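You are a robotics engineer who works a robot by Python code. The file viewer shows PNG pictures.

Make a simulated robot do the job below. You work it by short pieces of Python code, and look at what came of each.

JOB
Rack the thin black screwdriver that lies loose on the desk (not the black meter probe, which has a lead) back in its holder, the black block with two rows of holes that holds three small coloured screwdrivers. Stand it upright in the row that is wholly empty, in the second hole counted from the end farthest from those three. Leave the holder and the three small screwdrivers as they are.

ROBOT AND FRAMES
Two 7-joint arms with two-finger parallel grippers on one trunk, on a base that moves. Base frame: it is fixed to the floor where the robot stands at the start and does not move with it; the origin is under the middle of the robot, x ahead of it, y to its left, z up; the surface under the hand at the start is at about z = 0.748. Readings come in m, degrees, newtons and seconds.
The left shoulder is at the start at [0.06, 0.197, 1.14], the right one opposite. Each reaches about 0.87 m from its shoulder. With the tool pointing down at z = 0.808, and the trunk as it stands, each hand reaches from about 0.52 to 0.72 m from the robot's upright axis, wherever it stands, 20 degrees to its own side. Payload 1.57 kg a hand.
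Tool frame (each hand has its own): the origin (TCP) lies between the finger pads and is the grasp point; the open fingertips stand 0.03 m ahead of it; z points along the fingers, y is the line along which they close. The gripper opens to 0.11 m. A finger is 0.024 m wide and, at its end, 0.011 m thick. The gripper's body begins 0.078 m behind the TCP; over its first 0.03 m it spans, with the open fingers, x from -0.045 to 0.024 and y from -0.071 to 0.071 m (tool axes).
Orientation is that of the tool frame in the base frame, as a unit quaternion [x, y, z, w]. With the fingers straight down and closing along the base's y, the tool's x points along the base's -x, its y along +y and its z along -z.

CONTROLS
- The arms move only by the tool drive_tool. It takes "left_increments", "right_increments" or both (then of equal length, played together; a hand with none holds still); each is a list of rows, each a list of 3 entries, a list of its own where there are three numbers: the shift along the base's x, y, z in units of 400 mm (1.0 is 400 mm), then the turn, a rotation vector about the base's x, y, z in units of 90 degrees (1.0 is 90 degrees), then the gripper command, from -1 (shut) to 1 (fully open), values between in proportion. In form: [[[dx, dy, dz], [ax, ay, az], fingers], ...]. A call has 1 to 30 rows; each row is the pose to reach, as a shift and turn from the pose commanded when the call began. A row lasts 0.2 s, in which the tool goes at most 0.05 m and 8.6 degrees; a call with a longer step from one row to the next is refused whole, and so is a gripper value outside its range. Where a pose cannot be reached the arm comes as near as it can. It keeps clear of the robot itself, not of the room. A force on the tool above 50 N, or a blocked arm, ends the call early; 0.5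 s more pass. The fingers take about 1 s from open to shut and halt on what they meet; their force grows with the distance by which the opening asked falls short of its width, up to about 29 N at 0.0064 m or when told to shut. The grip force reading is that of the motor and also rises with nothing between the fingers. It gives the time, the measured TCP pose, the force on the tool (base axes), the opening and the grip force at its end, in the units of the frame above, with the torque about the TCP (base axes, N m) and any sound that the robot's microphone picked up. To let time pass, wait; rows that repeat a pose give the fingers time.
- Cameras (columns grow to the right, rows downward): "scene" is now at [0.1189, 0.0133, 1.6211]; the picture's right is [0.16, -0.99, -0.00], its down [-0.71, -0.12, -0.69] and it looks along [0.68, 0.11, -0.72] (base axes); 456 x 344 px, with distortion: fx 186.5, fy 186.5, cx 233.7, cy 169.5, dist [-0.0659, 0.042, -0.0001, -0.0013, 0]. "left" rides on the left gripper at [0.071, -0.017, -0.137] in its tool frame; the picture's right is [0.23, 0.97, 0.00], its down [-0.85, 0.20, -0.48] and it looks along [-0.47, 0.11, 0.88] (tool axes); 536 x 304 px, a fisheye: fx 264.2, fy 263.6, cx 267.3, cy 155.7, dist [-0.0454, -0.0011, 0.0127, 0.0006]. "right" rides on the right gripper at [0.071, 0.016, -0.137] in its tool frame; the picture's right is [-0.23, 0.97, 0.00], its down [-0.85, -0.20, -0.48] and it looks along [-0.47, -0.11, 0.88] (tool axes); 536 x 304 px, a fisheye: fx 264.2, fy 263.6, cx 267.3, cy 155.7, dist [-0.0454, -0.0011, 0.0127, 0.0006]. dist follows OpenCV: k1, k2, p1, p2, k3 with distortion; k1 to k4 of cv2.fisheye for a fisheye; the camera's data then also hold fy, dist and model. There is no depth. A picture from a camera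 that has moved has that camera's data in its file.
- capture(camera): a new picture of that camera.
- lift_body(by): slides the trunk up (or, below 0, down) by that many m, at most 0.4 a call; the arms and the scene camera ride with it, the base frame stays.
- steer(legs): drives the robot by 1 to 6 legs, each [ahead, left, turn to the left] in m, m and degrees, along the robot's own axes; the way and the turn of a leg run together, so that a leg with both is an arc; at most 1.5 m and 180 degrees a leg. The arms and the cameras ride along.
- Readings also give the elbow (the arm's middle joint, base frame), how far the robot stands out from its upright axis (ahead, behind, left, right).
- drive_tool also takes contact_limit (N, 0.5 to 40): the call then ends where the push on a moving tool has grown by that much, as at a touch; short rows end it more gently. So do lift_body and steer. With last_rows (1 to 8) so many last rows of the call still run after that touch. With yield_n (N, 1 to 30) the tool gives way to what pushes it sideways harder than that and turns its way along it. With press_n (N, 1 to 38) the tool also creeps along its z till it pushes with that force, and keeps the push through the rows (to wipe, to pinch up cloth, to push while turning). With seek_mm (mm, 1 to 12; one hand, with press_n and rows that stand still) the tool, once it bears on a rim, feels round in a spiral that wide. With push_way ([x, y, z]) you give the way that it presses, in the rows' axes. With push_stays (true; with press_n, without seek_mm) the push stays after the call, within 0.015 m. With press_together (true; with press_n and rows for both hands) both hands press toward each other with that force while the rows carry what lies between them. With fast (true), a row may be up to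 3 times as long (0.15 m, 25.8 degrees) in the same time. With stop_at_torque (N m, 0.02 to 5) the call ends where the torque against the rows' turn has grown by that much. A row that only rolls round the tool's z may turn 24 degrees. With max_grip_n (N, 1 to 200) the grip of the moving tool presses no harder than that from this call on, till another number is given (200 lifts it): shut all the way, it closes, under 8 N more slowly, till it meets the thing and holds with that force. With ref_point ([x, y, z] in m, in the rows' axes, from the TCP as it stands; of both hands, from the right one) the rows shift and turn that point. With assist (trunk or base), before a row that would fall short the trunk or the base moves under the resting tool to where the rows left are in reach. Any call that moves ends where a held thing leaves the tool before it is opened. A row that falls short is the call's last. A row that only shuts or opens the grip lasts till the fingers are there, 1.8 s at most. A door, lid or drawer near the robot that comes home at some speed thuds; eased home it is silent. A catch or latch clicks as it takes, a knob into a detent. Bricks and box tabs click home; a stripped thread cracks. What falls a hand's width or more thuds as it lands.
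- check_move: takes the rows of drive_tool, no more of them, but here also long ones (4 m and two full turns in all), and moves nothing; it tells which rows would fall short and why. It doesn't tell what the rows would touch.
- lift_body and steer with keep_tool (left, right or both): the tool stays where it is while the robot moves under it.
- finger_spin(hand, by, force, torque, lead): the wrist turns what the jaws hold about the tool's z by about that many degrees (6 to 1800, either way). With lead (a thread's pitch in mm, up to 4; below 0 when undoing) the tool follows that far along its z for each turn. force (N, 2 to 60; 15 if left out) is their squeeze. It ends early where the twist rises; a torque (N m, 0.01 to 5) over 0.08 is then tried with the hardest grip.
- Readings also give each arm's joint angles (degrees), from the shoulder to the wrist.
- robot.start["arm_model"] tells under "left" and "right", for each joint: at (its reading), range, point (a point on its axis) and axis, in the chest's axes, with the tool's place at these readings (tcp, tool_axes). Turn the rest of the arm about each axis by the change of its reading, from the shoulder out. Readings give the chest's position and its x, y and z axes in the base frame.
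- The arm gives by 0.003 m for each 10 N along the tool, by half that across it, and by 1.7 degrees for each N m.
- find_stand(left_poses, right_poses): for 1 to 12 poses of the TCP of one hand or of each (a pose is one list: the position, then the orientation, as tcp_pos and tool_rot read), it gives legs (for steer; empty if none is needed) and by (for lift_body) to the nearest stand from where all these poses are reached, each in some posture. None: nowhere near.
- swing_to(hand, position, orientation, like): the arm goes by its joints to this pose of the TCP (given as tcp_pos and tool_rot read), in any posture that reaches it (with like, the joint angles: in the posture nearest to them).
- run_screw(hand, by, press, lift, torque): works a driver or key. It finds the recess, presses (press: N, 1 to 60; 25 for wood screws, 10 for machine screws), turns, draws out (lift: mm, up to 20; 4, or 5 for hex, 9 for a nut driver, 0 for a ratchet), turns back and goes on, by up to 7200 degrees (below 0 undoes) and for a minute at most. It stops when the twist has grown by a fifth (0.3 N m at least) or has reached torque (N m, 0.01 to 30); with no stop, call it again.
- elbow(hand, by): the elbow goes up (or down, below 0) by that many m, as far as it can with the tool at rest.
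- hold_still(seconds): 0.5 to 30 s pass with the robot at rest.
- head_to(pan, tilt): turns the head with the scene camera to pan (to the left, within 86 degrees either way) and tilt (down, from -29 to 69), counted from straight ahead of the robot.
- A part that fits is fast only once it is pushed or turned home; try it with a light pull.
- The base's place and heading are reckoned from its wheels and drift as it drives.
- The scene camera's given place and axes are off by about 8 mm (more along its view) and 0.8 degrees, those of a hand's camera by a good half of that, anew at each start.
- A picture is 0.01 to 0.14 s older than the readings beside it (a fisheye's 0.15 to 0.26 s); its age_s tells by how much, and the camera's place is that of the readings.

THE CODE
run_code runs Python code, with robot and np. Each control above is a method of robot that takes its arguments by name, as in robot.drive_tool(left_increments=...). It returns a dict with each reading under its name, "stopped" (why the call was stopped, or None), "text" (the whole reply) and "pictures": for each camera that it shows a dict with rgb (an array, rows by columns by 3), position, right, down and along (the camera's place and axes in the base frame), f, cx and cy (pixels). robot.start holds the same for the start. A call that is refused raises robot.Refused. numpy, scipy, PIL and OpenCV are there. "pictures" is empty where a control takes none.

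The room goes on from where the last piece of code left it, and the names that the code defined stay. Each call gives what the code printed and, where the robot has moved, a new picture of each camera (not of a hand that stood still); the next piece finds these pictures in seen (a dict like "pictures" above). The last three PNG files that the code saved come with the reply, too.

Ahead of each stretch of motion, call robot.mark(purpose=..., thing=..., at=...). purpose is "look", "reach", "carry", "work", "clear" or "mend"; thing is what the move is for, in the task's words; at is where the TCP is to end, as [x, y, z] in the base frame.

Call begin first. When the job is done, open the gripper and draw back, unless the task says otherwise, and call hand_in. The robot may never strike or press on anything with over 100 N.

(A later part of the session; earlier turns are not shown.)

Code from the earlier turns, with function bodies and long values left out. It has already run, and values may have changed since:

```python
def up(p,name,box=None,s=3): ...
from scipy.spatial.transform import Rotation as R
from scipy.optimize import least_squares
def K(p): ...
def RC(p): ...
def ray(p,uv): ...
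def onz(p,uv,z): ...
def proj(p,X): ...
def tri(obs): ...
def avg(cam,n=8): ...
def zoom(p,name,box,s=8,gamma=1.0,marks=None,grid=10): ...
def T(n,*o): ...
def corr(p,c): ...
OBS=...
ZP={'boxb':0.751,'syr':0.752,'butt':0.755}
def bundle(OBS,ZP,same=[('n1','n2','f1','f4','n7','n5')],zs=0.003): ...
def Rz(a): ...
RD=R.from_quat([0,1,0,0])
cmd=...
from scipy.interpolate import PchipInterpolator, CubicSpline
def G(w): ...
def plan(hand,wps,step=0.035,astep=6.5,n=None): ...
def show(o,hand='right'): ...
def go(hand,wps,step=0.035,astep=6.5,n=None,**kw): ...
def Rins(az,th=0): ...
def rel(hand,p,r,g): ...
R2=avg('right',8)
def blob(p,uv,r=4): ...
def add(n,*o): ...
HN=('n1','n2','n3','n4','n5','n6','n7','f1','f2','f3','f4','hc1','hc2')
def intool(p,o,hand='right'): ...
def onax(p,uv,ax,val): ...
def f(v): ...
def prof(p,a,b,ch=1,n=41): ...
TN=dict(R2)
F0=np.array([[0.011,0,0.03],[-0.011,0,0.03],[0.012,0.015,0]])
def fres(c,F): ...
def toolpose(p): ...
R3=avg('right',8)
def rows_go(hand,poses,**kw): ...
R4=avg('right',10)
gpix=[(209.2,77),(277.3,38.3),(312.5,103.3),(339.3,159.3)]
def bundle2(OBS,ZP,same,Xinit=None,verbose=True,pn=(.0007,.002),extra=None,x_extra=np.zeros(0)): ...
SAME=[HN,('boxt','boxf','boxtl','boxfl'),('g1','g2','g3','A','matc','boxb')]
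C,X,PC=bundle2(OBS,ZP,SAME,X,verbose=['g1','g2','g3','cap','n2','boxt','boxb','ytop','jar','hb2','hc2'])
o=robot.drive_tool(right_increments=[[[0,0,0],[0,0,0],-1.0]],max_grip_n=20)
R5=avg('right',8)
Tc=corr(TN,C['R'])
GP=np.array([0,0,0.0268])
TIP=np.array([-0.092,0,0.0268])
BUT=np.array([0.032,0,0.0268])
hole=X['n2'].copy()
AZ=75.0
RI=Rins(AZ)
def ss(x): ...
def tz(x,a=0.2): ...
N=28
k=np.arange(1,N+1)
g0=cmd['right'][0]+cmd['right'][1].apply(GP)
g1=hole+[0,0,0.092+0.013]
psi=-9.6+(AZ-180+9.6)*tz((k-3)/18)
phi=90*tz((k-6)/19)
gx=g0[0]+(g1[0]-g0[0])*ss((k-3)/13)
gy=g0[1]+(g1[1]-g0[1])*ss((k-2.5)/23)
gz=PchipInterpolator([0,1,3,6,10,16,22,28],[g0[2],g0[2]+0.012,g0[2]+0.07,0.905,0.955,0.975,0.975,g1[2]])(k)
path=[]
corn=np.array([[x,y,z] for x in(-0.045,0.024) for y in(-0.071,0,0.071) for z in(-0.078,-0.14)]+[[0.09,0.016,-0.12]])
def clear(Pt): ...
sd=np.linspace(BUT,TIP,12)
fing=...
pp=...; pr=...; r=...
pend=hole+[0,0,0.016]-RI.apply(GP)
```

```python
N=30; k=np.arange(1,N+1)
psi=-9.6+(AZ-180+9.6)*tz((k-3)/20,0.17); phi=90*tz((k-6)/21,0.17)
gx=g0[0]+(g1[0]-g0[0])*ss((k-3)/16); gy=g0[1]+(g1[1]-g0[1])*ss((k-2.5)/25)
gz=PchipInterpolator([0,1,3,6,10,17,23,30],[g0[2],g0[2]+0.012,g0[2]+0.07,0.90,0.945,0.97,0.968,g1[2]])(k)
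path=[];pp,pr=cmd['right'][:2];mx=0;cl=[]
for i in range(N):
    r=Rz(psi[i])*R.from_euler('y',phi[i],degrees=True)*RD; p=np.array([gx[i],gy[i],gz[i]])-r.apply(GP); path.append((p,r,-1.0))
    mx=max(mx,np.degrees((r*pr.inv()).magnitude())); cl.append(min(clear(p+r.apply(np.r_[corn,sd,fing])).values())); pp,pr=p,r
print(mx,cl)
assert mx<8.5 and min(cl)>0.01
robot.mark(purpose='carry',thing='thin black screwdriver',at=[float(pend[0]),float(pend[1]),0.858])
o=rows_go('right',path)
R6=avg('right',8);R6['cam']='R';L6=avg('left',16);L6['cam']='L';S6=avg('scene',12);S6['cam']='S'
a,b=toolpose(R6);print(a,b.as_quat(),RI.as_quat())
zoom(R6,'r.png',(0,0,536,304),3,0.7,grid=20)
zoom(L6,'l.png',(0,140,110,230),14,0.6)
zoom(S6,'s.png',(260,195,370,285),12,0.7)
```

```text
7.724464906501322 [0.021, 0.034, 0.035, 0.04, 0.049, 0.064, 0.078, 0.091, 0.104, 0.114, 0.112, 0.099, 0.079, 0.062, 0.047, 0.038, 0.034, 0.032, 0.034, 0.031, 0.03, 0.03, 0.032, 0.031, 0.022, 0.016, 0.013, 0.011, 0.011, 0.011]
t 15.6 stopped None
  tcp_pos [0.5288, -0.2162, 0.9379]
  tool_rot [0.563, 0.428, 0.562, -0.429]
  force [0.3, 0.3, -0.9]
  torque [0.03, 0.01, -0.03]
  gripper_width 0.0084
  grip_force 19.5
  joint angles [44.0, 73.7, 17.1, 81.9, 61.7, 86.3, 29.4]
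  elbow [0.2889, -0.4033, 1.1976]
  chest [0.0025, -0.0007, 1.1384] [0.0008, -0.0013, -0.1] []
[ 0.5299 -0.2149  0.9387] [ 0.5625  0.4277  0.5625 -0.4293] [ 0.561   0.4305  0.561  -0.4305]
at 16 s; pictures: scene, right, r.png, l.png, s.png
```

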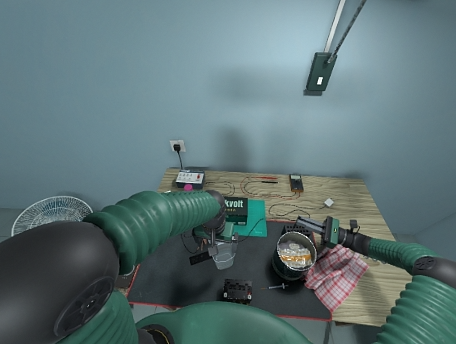

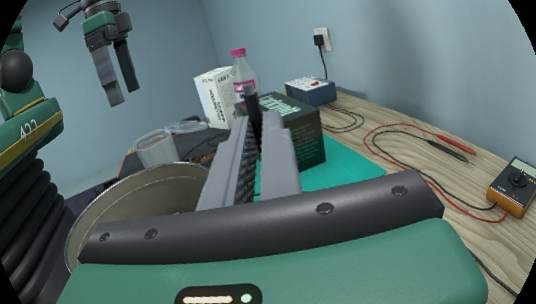

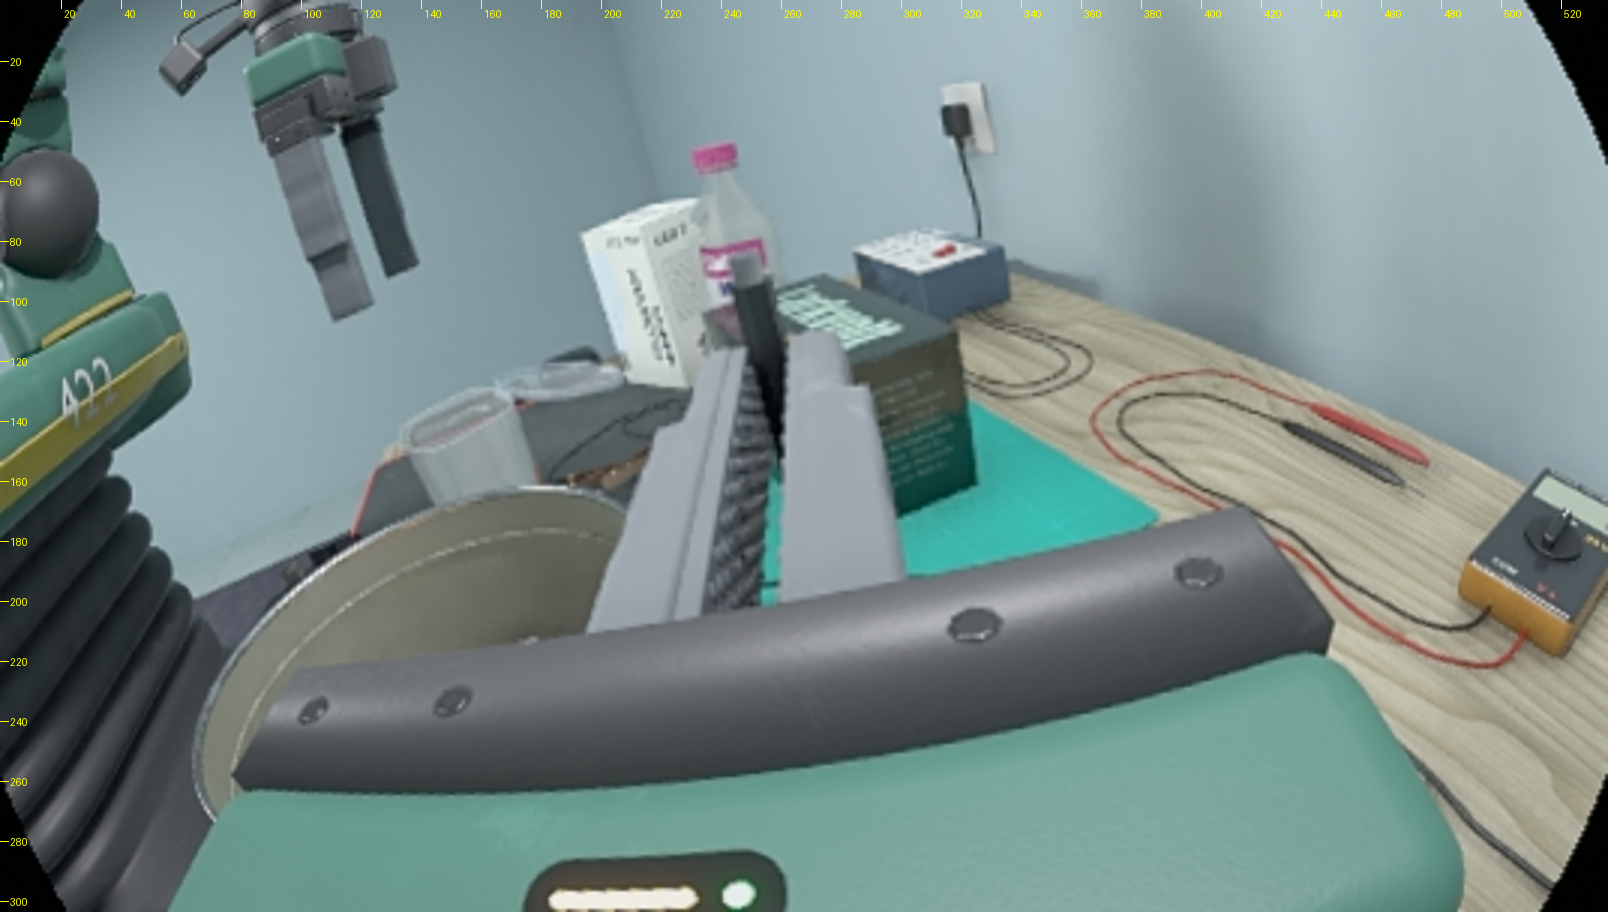

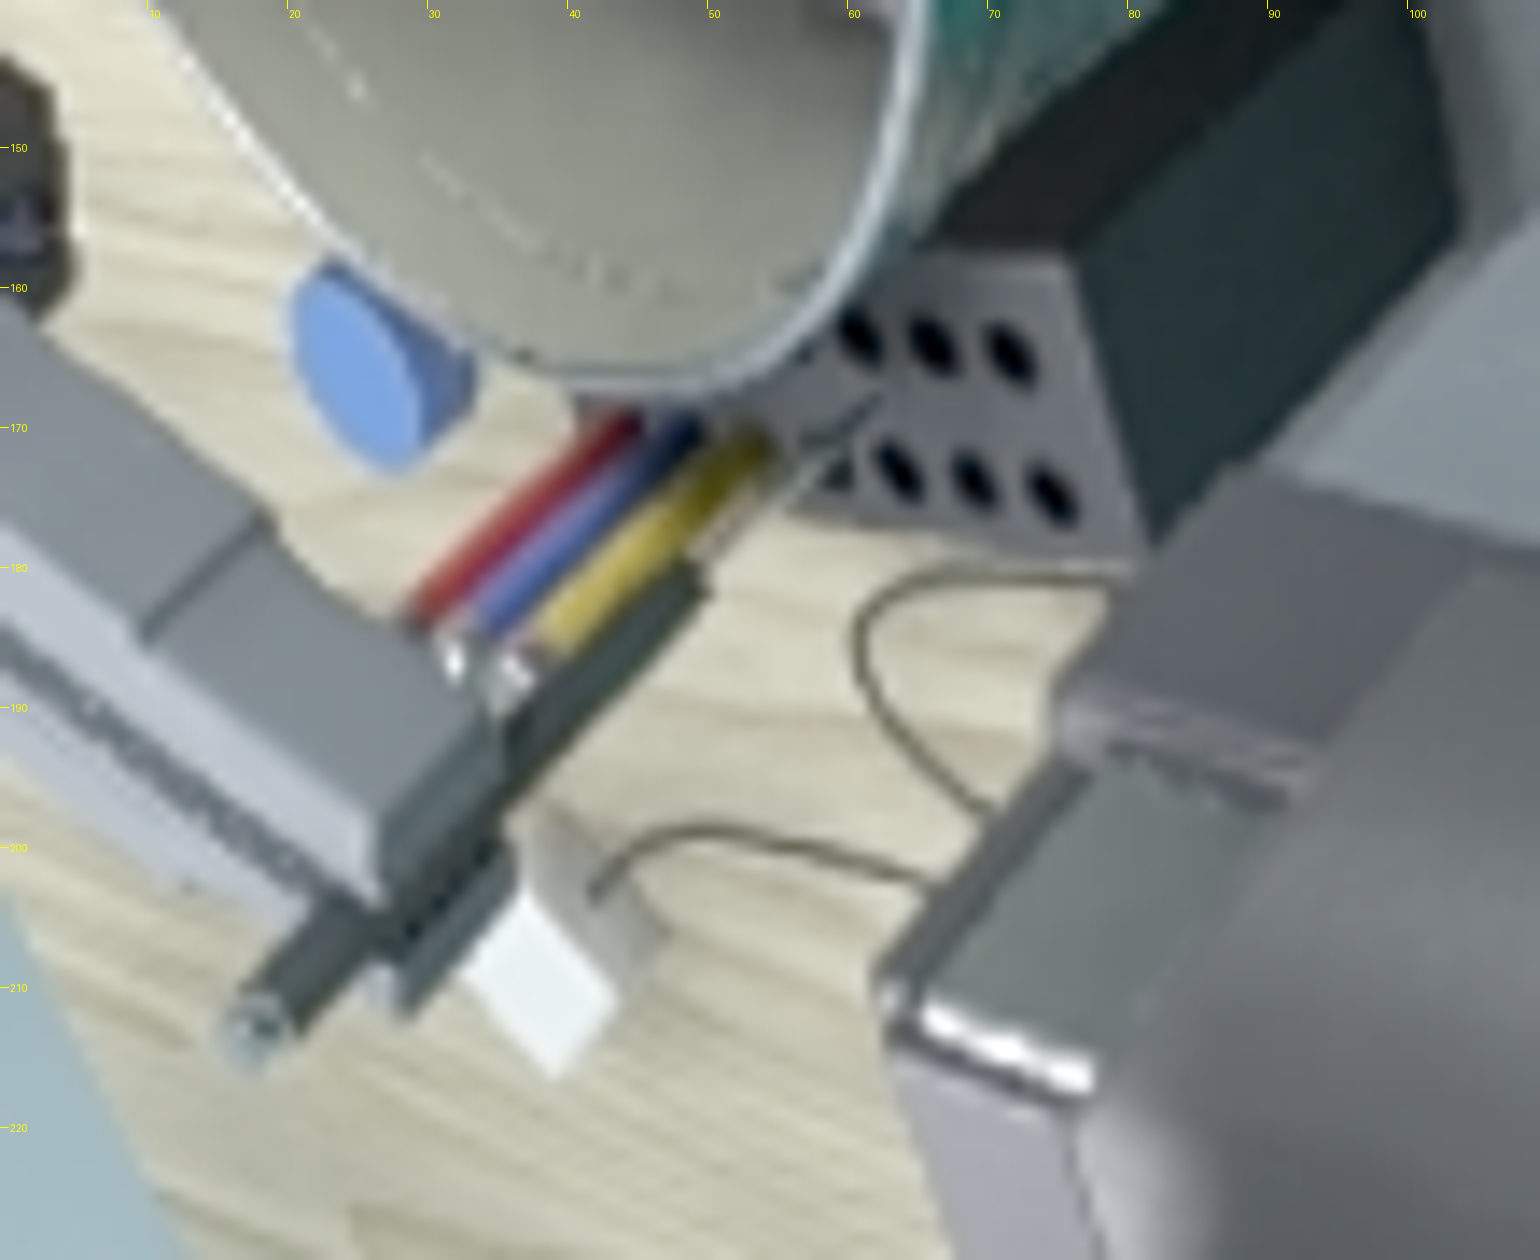

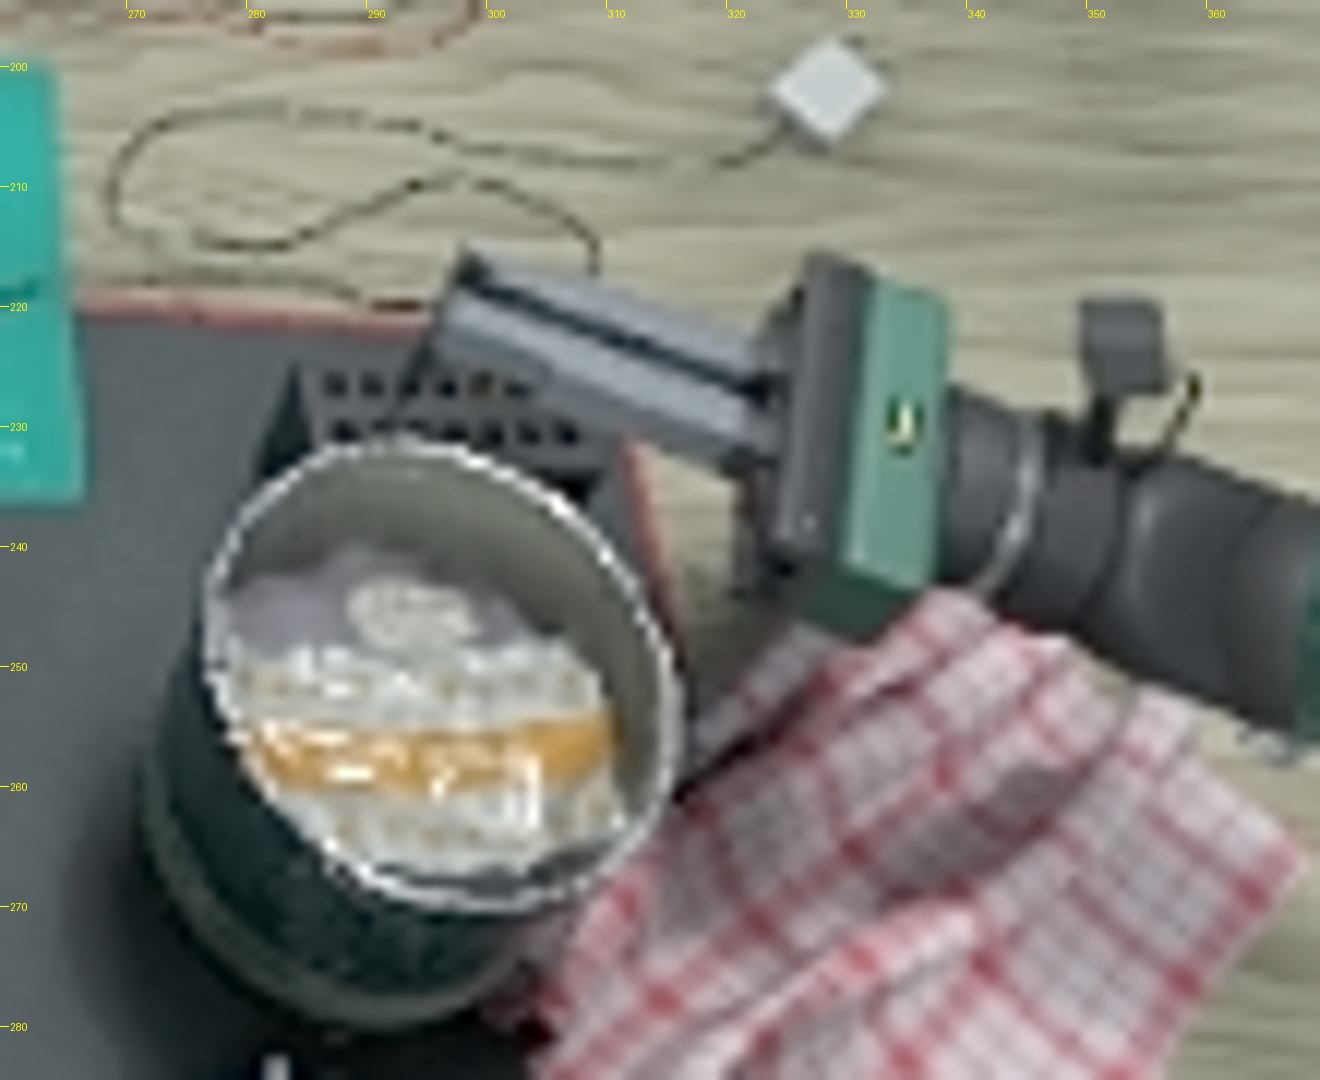

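```python
HL={'n1':(71.7,164.7),'n2':(66.1,164.2),'f1':(74.6,174.8),'f2':(69.1,174),'f3':(63.6,173.3)}
HL={k:blob(L6,v,3) for k,v in HL.items()};print(HL)
for k,v in HL.items(): add(k,(L6,v))
add('hc1',(L6,(75.9,157.6)));add('hb2',(L6,(103.7,155.2)));add('jar',(L6,(24.9,166)))
zoom(R6,'r.png',(200,60,400,190),8,0.7)
zoom(L6,'l.png',(90,0,380,210),5,0.7)
L6c=corr(L6,C['L'])
off=np.mean([HL[k]-proj(L6c,X[k]) for k in HL],axis=0);print(off)
for h in [0,0.013,0.013+0.037,0.013+0.124]: print(h,proj(L6c,hole+[0,0,h])+off)
for uv,h in [((62.2,168),0.013),((48.8,180.7),0.05),((17.5,213.5),0.137)]: print(h,onz(L6c,np.array(uv)-off,hole[2]+h)-hole)
R6c=corr(R6,C['R']); print(proj(R6c,[X['boxf'],X['boxfl'],X['boxtl'],X['boxf']-[0,0,0.0998]]))
zoom(L6,'a.png',(10,155,85,220),20,0.6,marks=proj(L6c,[hole+[0,0,h] for h in [0,0.013,0.03,0.05,0.07,0.09,0.12,0.137]])+off)
```

```text
{'n1': array([ 71.614 , 164.8263]), 'n2': array([ 66.0735, 164.0614]), 'f1': array([ 74.6593, 174.9401]), 'f2': array([ 69.0769, 173.879 ]), 'f3': array([ 63.8243, 173.2352])}
[-0.1492  0.2425]
0 [ 66.1696 164.2156]
0.013 [ 62.0501 168.1836]
0.049999999999999996 [ 49.7407 180.4022]
0.137 [ 17.3365 215.2382]
0.013 [-0.0005  0.0005  0.013 ]
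0.05 [ 0.0013 -0.0027  0.05  ]
0.137 [-0.0042  0.0027  0.137 ]
[[320.431  110.5174]
 [275.8274  91.8508]
 [235.5184 105.1672]
 [328.0784 161.22  ]]
at 16 s; pictures: r.png, l.png, a.png
```

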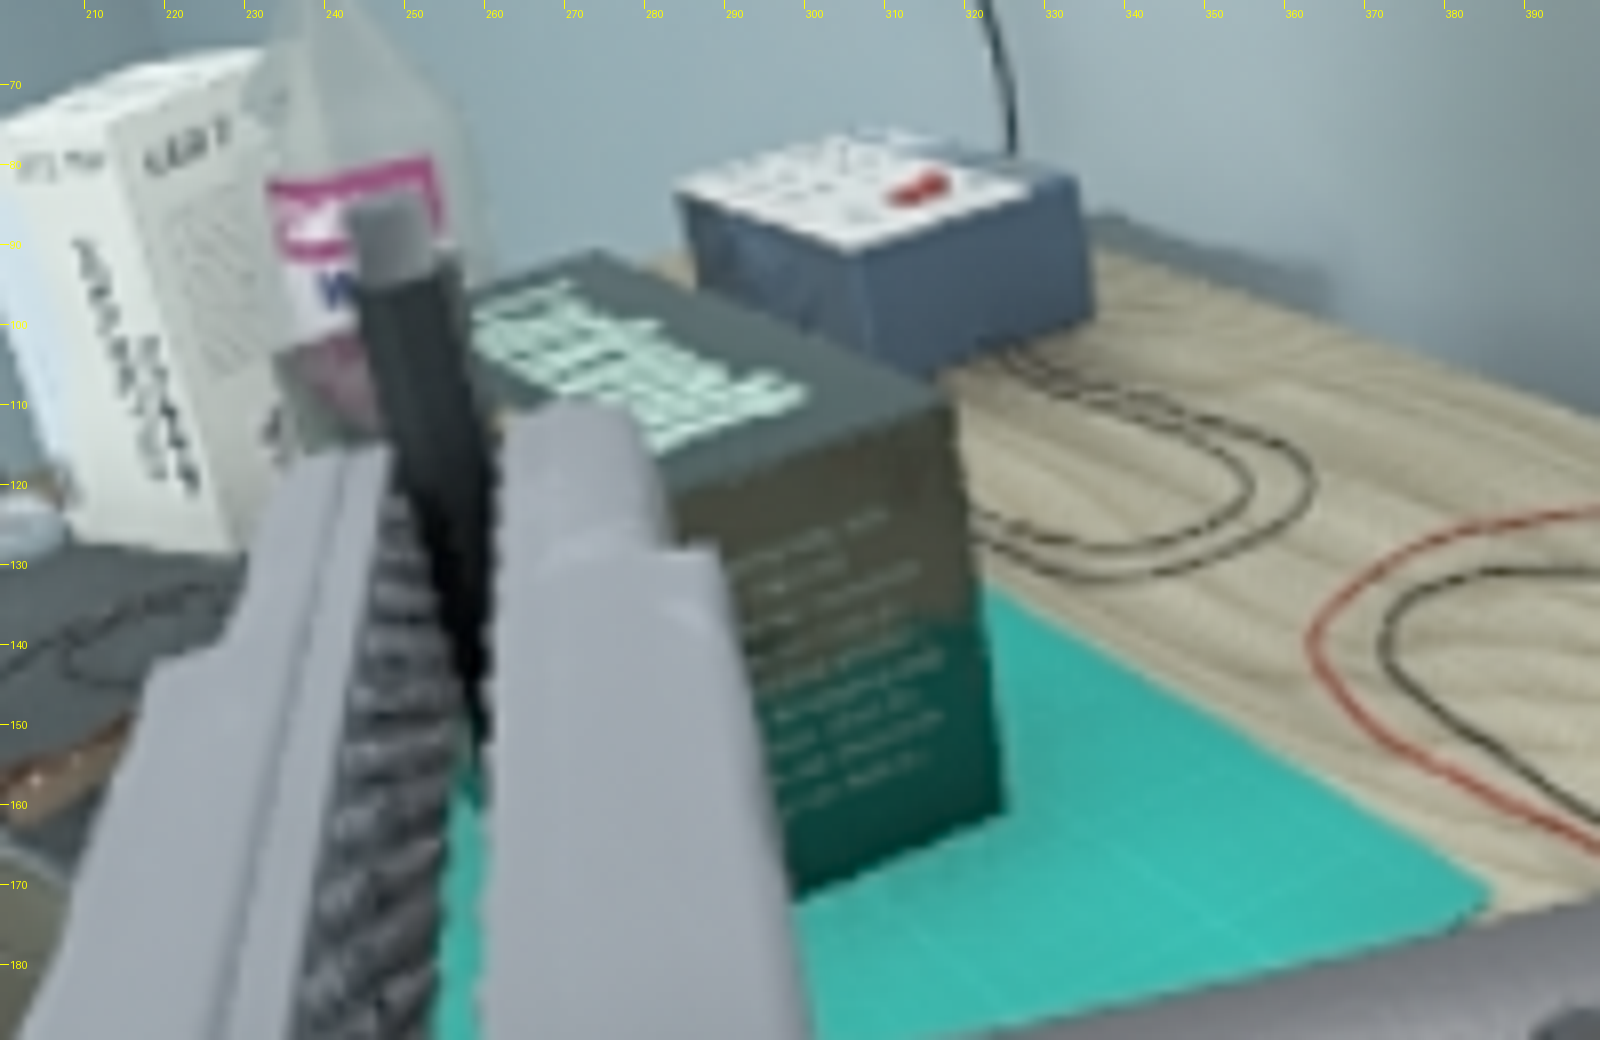

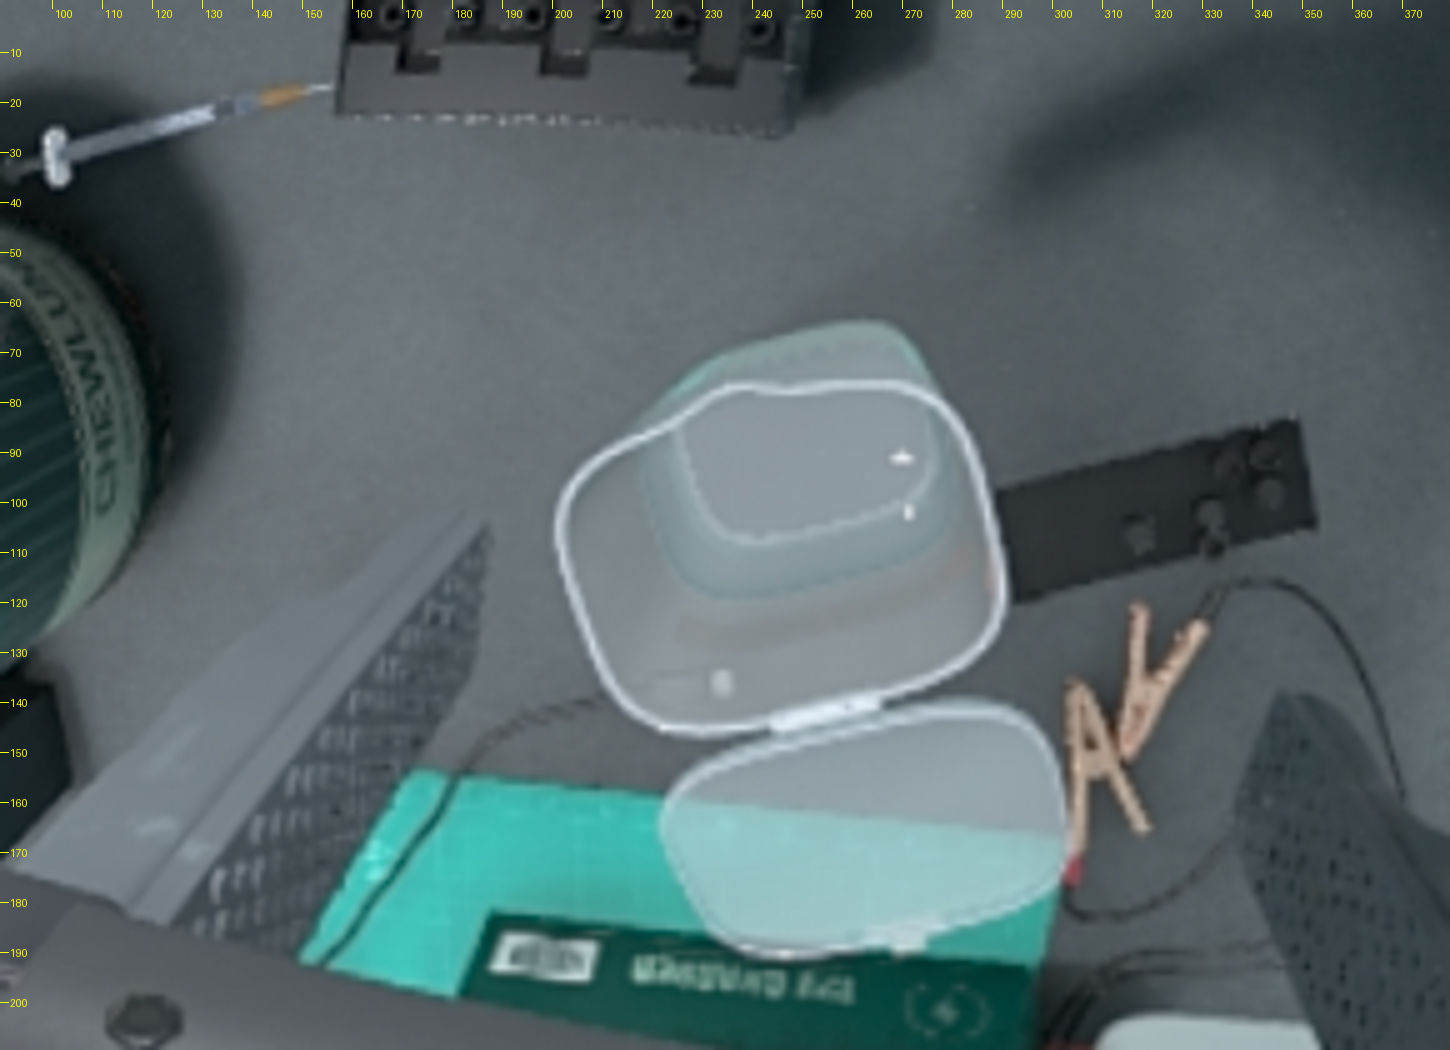

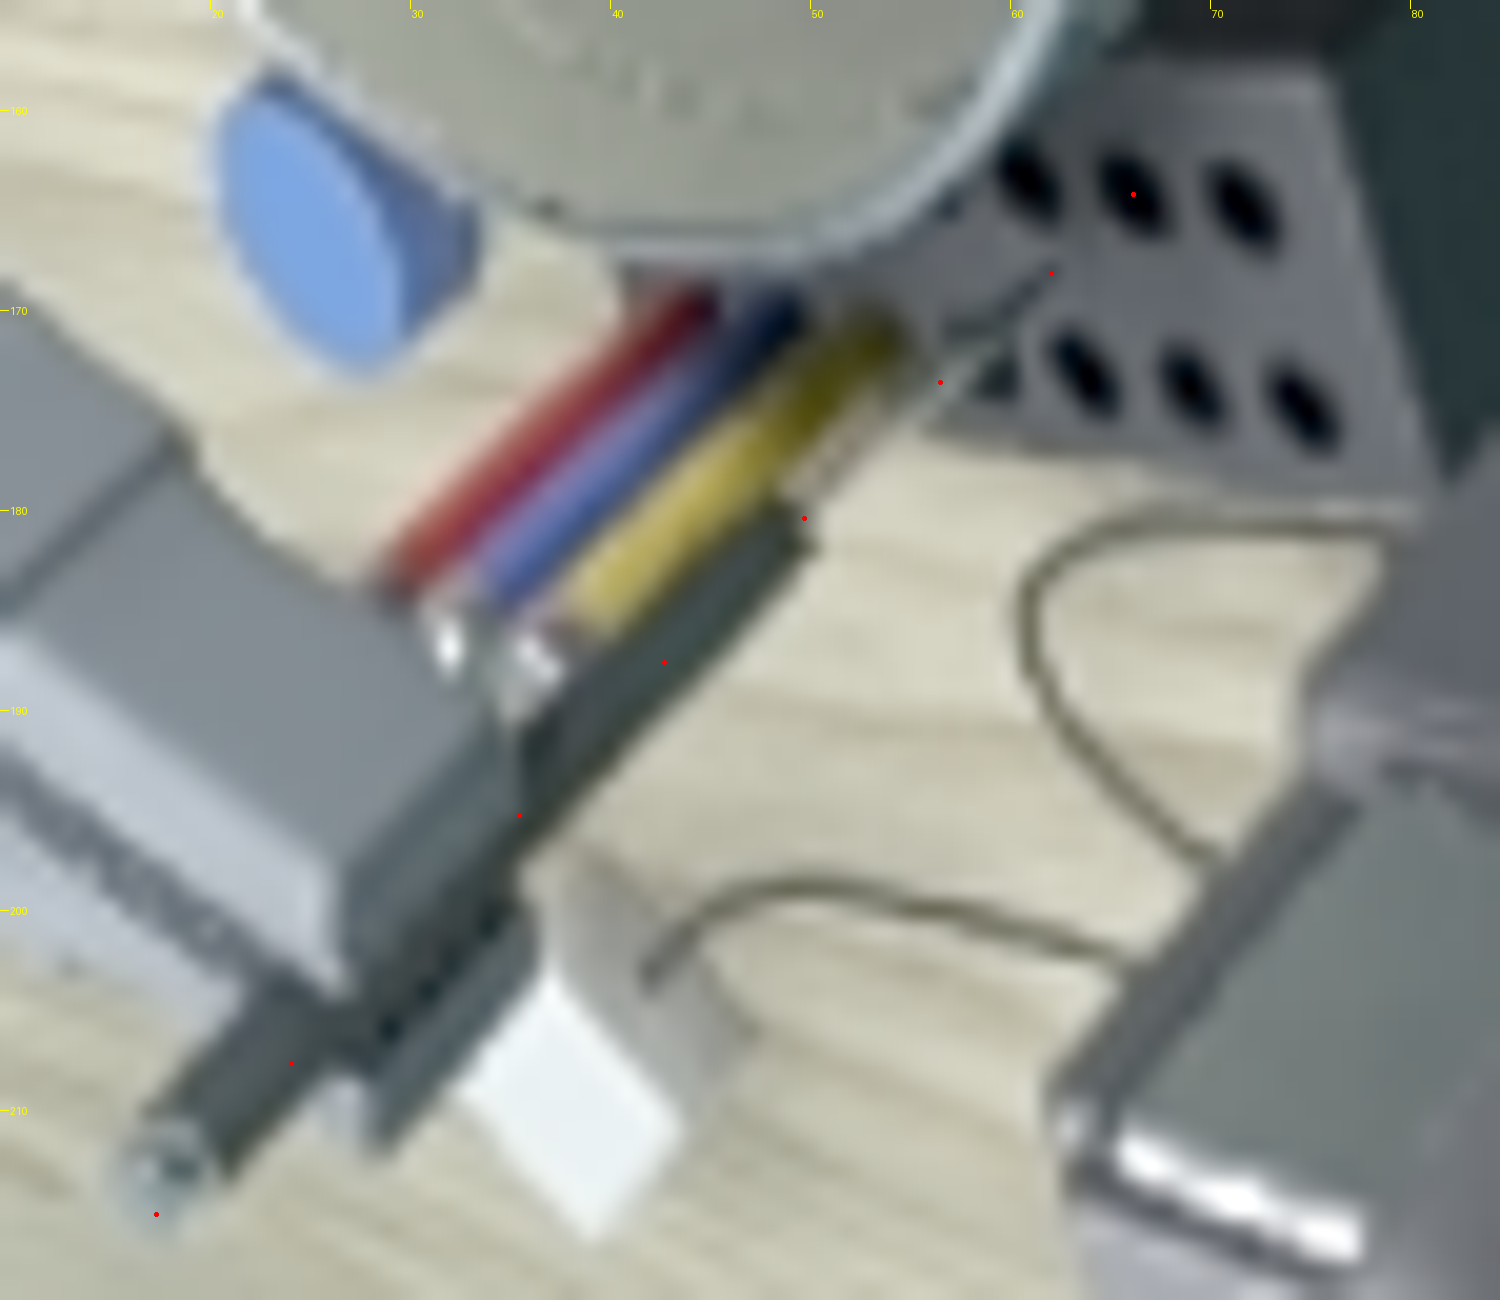

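```python
add('boxf',(R6,(318.3,109)));add('boxfl',(R6,(273.8,90.8)));add('boxtl',(R6,(233.5,103.8)))
add('boxb',(L6,(187.3,181.6)));add('barcode',(L6,(198.4,191)));add('flange',(L6,(100.8,31)));add('rem1',(L6,(349.2,82.8)));add('lidtab',(L6,(271.4,190.3)))
C,X,PC=bundle2(OBS,ZP,SAME,X,verbose=['n1','n2','n3','boxf','boxfl','boxtl','g1'])
Tc=corr(TN,C['R'])
def tool_from_cam(pc):
    r=R.from_matrix(RC(pc)@np.linalg.inv(RC(Tc))); return np.array(pc['position'])-r.apply(Tc['position']),r
a,b=tool_from_cam(PC[id(R6)]); print(a,np.degrees((b*RI.inv()).as_rotvec()))
for t_ in (BUT,GP,TIP): print(a+b.apply(t_)-X['n2'])
print(onax(Tc,[(247.5,84.5),(250.2,95.5),(253.7,110)],2,0.0268))
L6c=PC[id(L6)]
dv=X['n2']-L6c['position'];dv[2]=0;dv/=np.linalg.norm(dv);nv=np.array([-dv[1],dv[0],0]);print(dv,nv)
t=np.linspace(-9,9,181)
for h in [0.058,0.064,0.07,0.076,0.12,0.124]:
    c=X['n2']+[0,0,h]; v=np.mean([prof(L6c,c+[0,0,e]-0.009*nv,c+[0,0,e]+0.009*nv,ch=0,n=181) for e in(-.002,0,.002)],axis=0)
    g=np.gradient(np.convolve(v,np.ones(15)/15,'same'))[10:-10]; print(h,t[10:-10][g.argmin()],t[10:-10][g.argmax()],v[::15].round())
```

```text
[[-0.0007 -0.0008 -0.0037  0.0037  0.0041 -0.0073]
 [ 0.0022 -0.0005  0.0012  0.002   0.0111  0.0057]
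 [ 0.0051  0.0029 -0.0002 -0.0023  0.0016 -0.0004]]
[[ 0.0108  0.0008  0.0293]
 [-0.0107  0.0008  0.0293]
 [ 0.0112  0.0158 -0.0073]]
[[ 0.0002  0.0002 -0.0001 -0.0003  0.001   0.0014]
 [-0.0002 -0.0002 -0.      0.001   0.0001  0.0005]
 [-0.     -0.     -0.      0.0002  0.0002 -0.0004]
 [-0.0001 -0.0002  0.0001  0.0006  0.0003 -0.0007]
 [ 0.      0.      0.0004 -0.0006 -0.0012  0.0012]
 [-0.0004 -0.0009  0.0001  0.0018  0.0004 -0.0023]
 [ 0.0002 -0.0003  0.0007  0.0003  0.0003  0.0008]
 [ 0.0003  0.0012 -0.0014 -0.002  -0.0009 -0.0016]
 [ 0.0004  0.0001  0.     -0.0006  0.0019  0.0003]]
[-0.4  0.4  0.3 -1.   0.8 -0.1 -1.5 -0.4  0.1  0.9  0.8 -0.8 -0.1  0.4
 -0.6  0.3 -1.   0.5  1.1  1.5  0.6 -0.3 -0.8 -0.6 -0.2 -1.8  0.9 -0.8
  0.   0.6 -0.2  1.2  0.1  0.   0.1 -0.2  1.6]
66.81133170951719
n1 [ 0.535  -0.1746  0.8341] [[0.1, 0.1], [0.0, -0.1], [-0.2, 0.1], [0.2, -0.1], [0.1, 0.0]]
n2 [ 0.5371 -0.1885  0.8341] [[0.2, 0.1], [-0.1, -0.1], [-0.0, -0.0], [0.1, -0.0], [0.1, 0.1]]
n3 [ 0.5392 -0.2025  0.8341] [[-0.0, 0.0], [0.1, 0.1], [0.1, -0.2]]
boxf [0.6734 0.029  0.8529] [[0.1, 0.1], [-0.1, -0.0], [0.0, -0.1], [-0.0, 0.0]]
boxtl [0.555  0.2122 0.853 ] [[-0.3, 0.2], [0.8, -0.3], [0.2, 0.2]]
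boxfl [0.6528 0.2204 0.8529] [[-0.2, -0.1], [0.1, -0.0], [0.2, -0.1]]
g1 [ 0.5892 -0.0485  0.7521] [[0.1, -0.3], [-0.0, 0.2], [-0.1, -0.0]]
[ 0.5305 -0.2151  0.9383] [ 0.0411  0.0566 -0.4915]
[ 0.0006 -0.0009  0.1363]
[ 0.0005 -0.0008  0.1043]
[ 0.0004 -0.0008  0.0123]
[[ 0.0325 -0.0001  0.0268]
 [ 0.0249 -0.0002  0.0268]
 [ 0.0146 -0.0005  0.0268]]
[ 0.6527 -0.7576  0.    ] [0.7576 0.6527 0.    ]
0.058 -4.6 3.200000000000001 [134. 143. 114.  73.  36.  27.  25.  35.  96. 169. 183. 181. 180.]
0.064 -4.8999999999999995 3.3000000000000007 [134. 146. 121.  69.  33.  26.  25.  30.  83. 159. 174. 167. 165.]
0.07 -4.3999999999999995 3.3000000000000007 [147. 146. 122.  76.  34.  27.  26.  32.  83. 151. 166. 167. 169.]
0.076 -4.6 3.0 [105.  91.  78.  52.  30.  27.  24.  33.  94. 160. 170. 166. 161.]
0.12 -5.5 3.0 [ 95. 105.  83.  41.  35.  34.  30.  37.  93. 138. 131. 117. 122.]
0.124 -5.5 2.5 [147. 147. 111.  47.  37.  37.  31.  43. 120. 157. 153. 152. 154.]
at 16 s; pictures: none, as the robot has not moved
```

```python
p=cmd['right'][0]+[0.0001,0.0009,0]
o=rows_go('right',[((p[0],p[1],z),RI,-1.0) for z in np.linspace(p[2],0.8925,11)[1:]],contact_limit=3)
R7=avg('right',8);R7['cam']='R';L7=avg('left',16);L7['cam']='L'
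a,b=toolpose(R7);print(a,b.as_quat())
L7c=corr(L7,C['L'])
HL7={k:blob(L7,HL[k],3) for k in ['n1','f1','f2']};print(HL7)
off=np.mean([HL7[k]-proj(L7c,X[k]) for k in HL7],axis=0);print(off)
zoom(L7,'a.png',(10,145,90,210),20,0.6,marks=proj(L7c,[X['n2']+[0,0,h] for h in [0,0.013,0.03,0.05,0.07,0.09]])+off)
zoom(R7,'r.png',(0,0,536,304),3,0.7,grid=20)
```

```text
t 18.1 stopped None
  tcp_pos [0.5308, -0.2144, 0.8927]
  tool_rot [0.563, 0.427, 0.563, -0.429]
  force [0.2, -0.3, -0.7]
  torque [0.01, -0.01, 0.0]
  gripper_width 0.0084
  grip_force 19.2
  joint angles [43.0, 81.4, 16.5, 75.4, 60.6, 86.4, 28.1]
  elbow [0.2946, -0.4054, 1.1547]
  chest [0.0026, -0.0007, 1.1384] [0.0008, -0.0013, -0.1] []
[ 0.5317 -0.2132  0.8934] [ 0.5615  0.4284  0.5632 -0.429 ]
{'n1': array([ 71.4551, 164.8108]), 'f1': array([ 74.6731, 174.9232]), 'f2': array([ 69.0812, 173.8212])}
[-0.1917  0.1231]
at 18 s; pictures: scene, right, a.png, r.png
```

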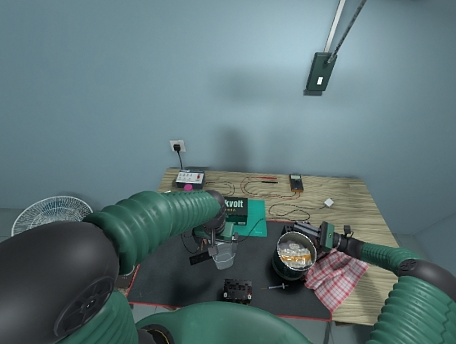

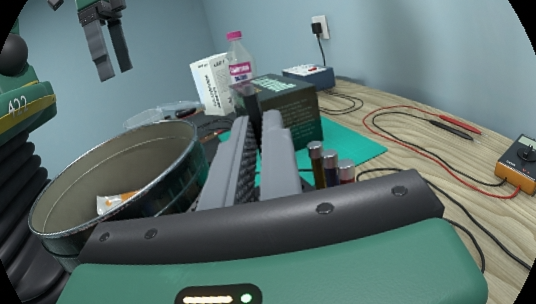

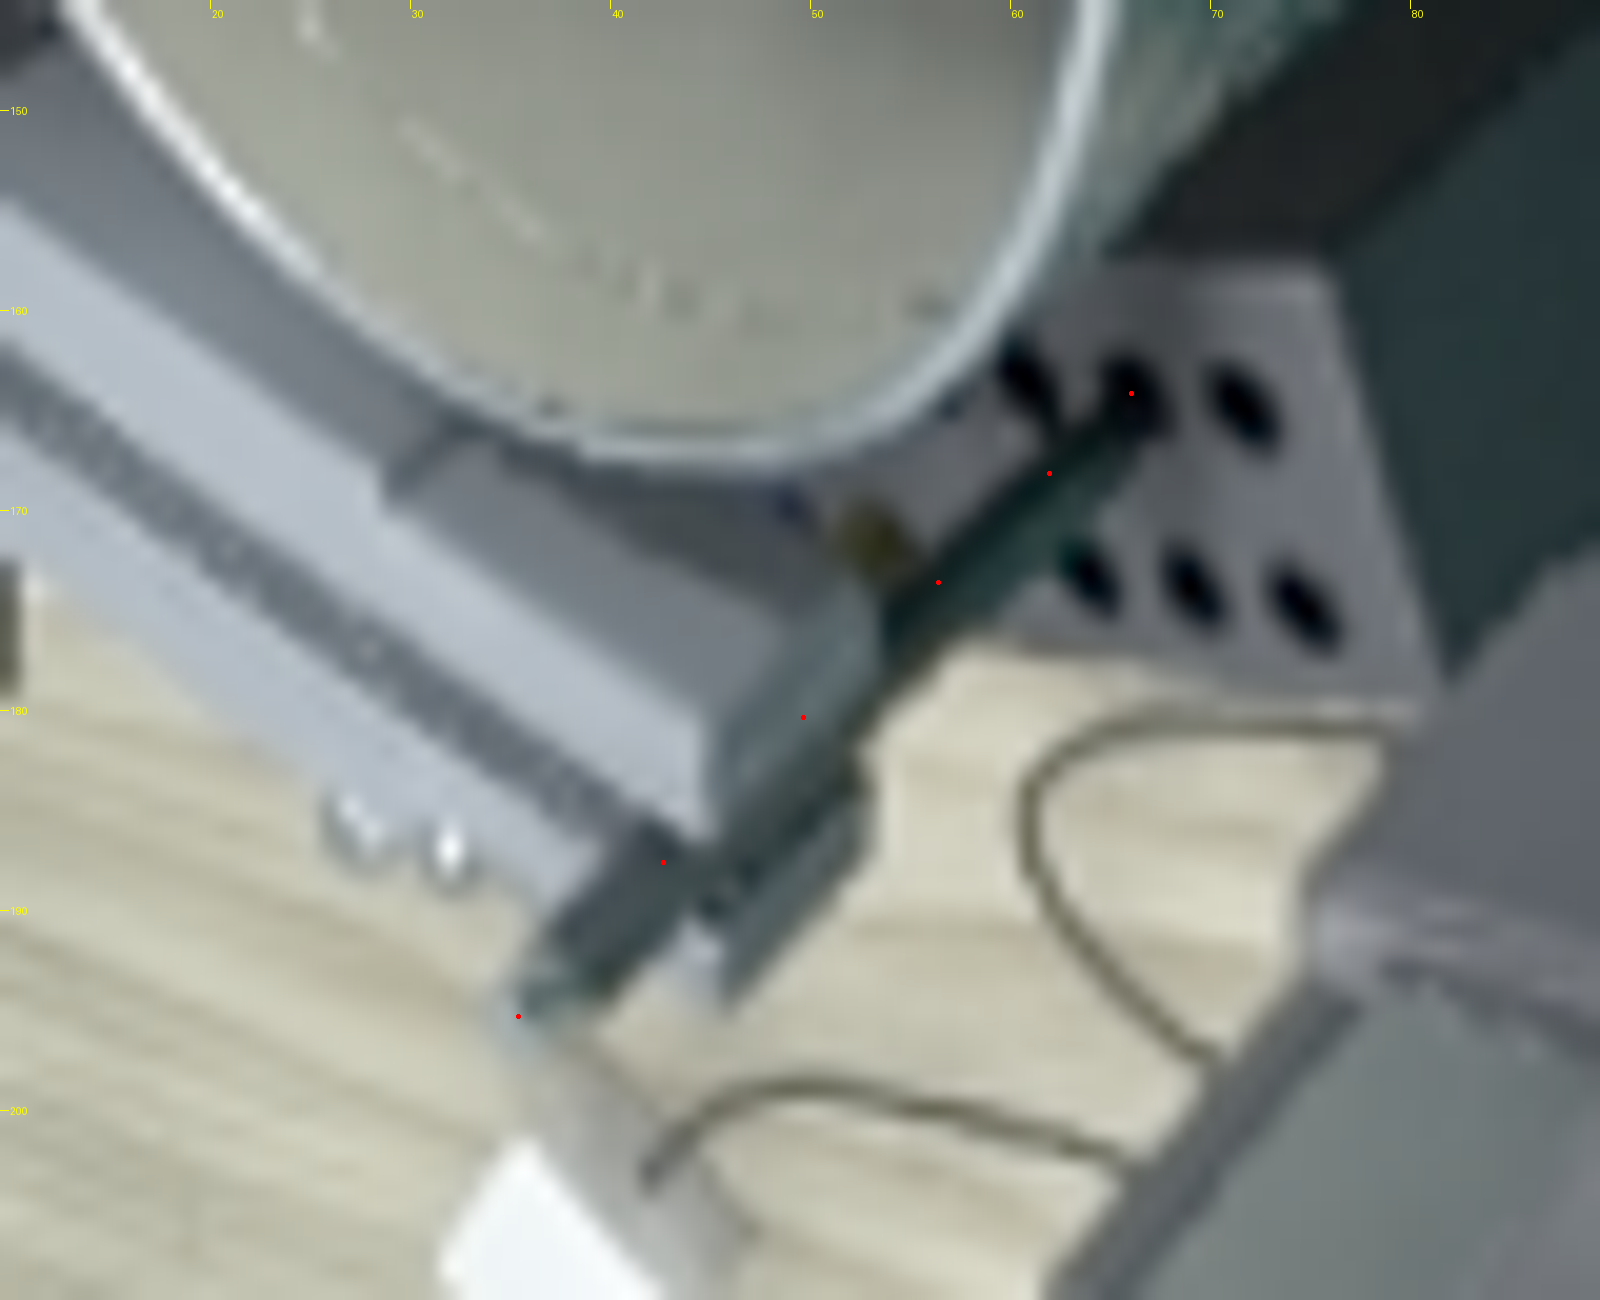

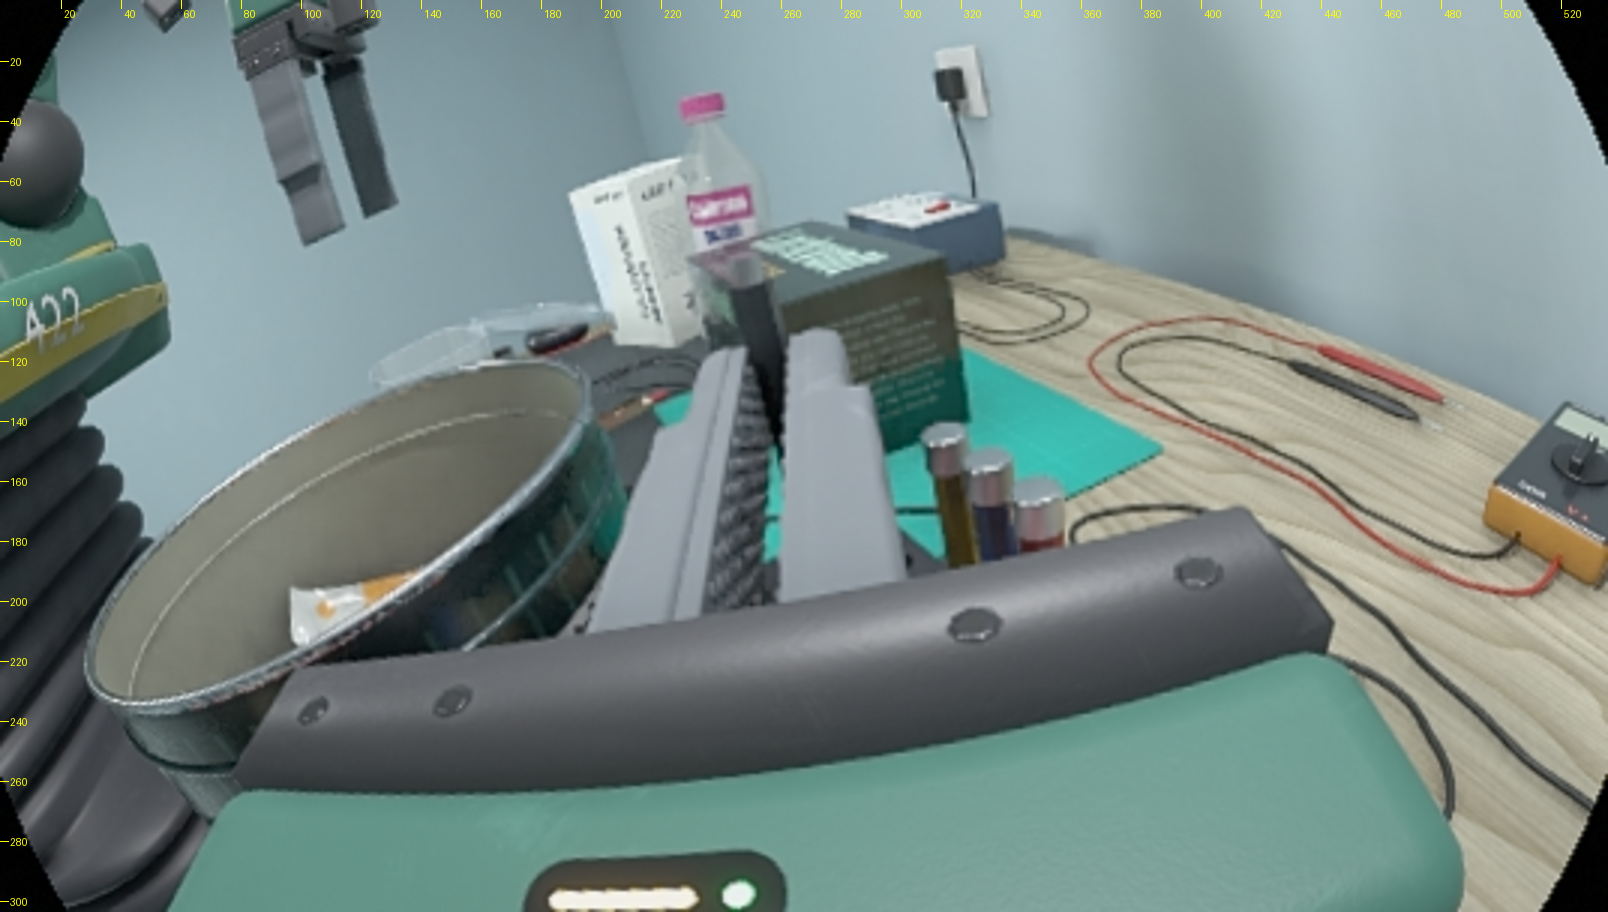

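```python
def lat(Lp,hs):
    Lc_=corr(Lp,C['L']); H={k:blob(Lp,HL[k],3) for k in ['n1','f1','f2']}
    off=np.mean([H[k]-proj(Lc_,X[k]) for k in H],axis=0); Lc_['cx']+=off[0];Lc_['cy']+=off[1]; print(H)
    for h in hs:
        c=X['n2']+[0,0,h]; v=np.mean([prof(Lc_,c+[0,0,e]-0.009*nv,c+[0,0,e]+0.009*nv,ch=0,n=181) for e in(-.001,0,.001)],axis=0)
        g=np.gradient(np.convolve(v,np.ones(15)/15,'same'))[10:-10]; print(h,t[10:-10][g.argmin()].round(1),t[10:-10][g.argmax()].round(1),v[::15].round())
lat(L6,[0]);lat(L7,[0,0.008,0.016,0.02,0.024,0.078,0.08])
add('boxf',(R7,(314.7,85.5)));add('boxfl',(R7,(270.5,73.3)));add('boxtl',(R7,(228.5,85)))
zoom(R7,'r.png',(215,60,375,200),9,0.7,marks=proj(corr(R7,C['R']),[X['ytop'],X['boxf'],X['boxfl'],X['boxtl'],X['hc2'],X['f1']]))
```

```text
{'n1': array([ 71.614 , 164.8263]), 'f1': array([ 74.6593, 174.9401]), 'f2': array([ 69.0769, 173.879 ])}
0 -4.0 4.6 [26. 28. 26. 17.  5.  0.  1.  1.  8. 25. 45. 50. 51.]
{'n1': array([ 71.4551, 164.8108]), 'f1': array([ 74.6731, 174.9232]), 'f2': array([ 69.0812, 173.8212])}
0 -3.9 4.7 [38. 37. 35. 25.  9.  1.  0.  1.  4. 16. 31. 38. 40.]
0.008 -1.6 5.4 [ 4.  2.  3.  6. 13.  8.  2.  4.  8. 16. 37. 46. 47.]
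0.016 -2.3 -8.0 [30. 39. 43. 46. 35. 12.  2.  6. 12. 12.  5.  2.  3.]
0.02 -2.7 6.1 [41. 48. 49. 48. 34. 11.  4.  7. 12. 15. 28. 41. 41.]
0.024 -2.5 5.4 [44. 47. 49. 48. 34. 12.  4.  6. 10. 19. 44. 56. 56.]
0.078 -3.5 4.7 [128. 130. 135. 118.  63.  31.  29.  26.  27.  73. 135. 148. 145.]
0.08 -3.5 4.8 [140. 137. 136. 120.  61.  29.  30.  25.  26.  75. 144. 154. 150.]
at 18 s; pictures: r.png
```

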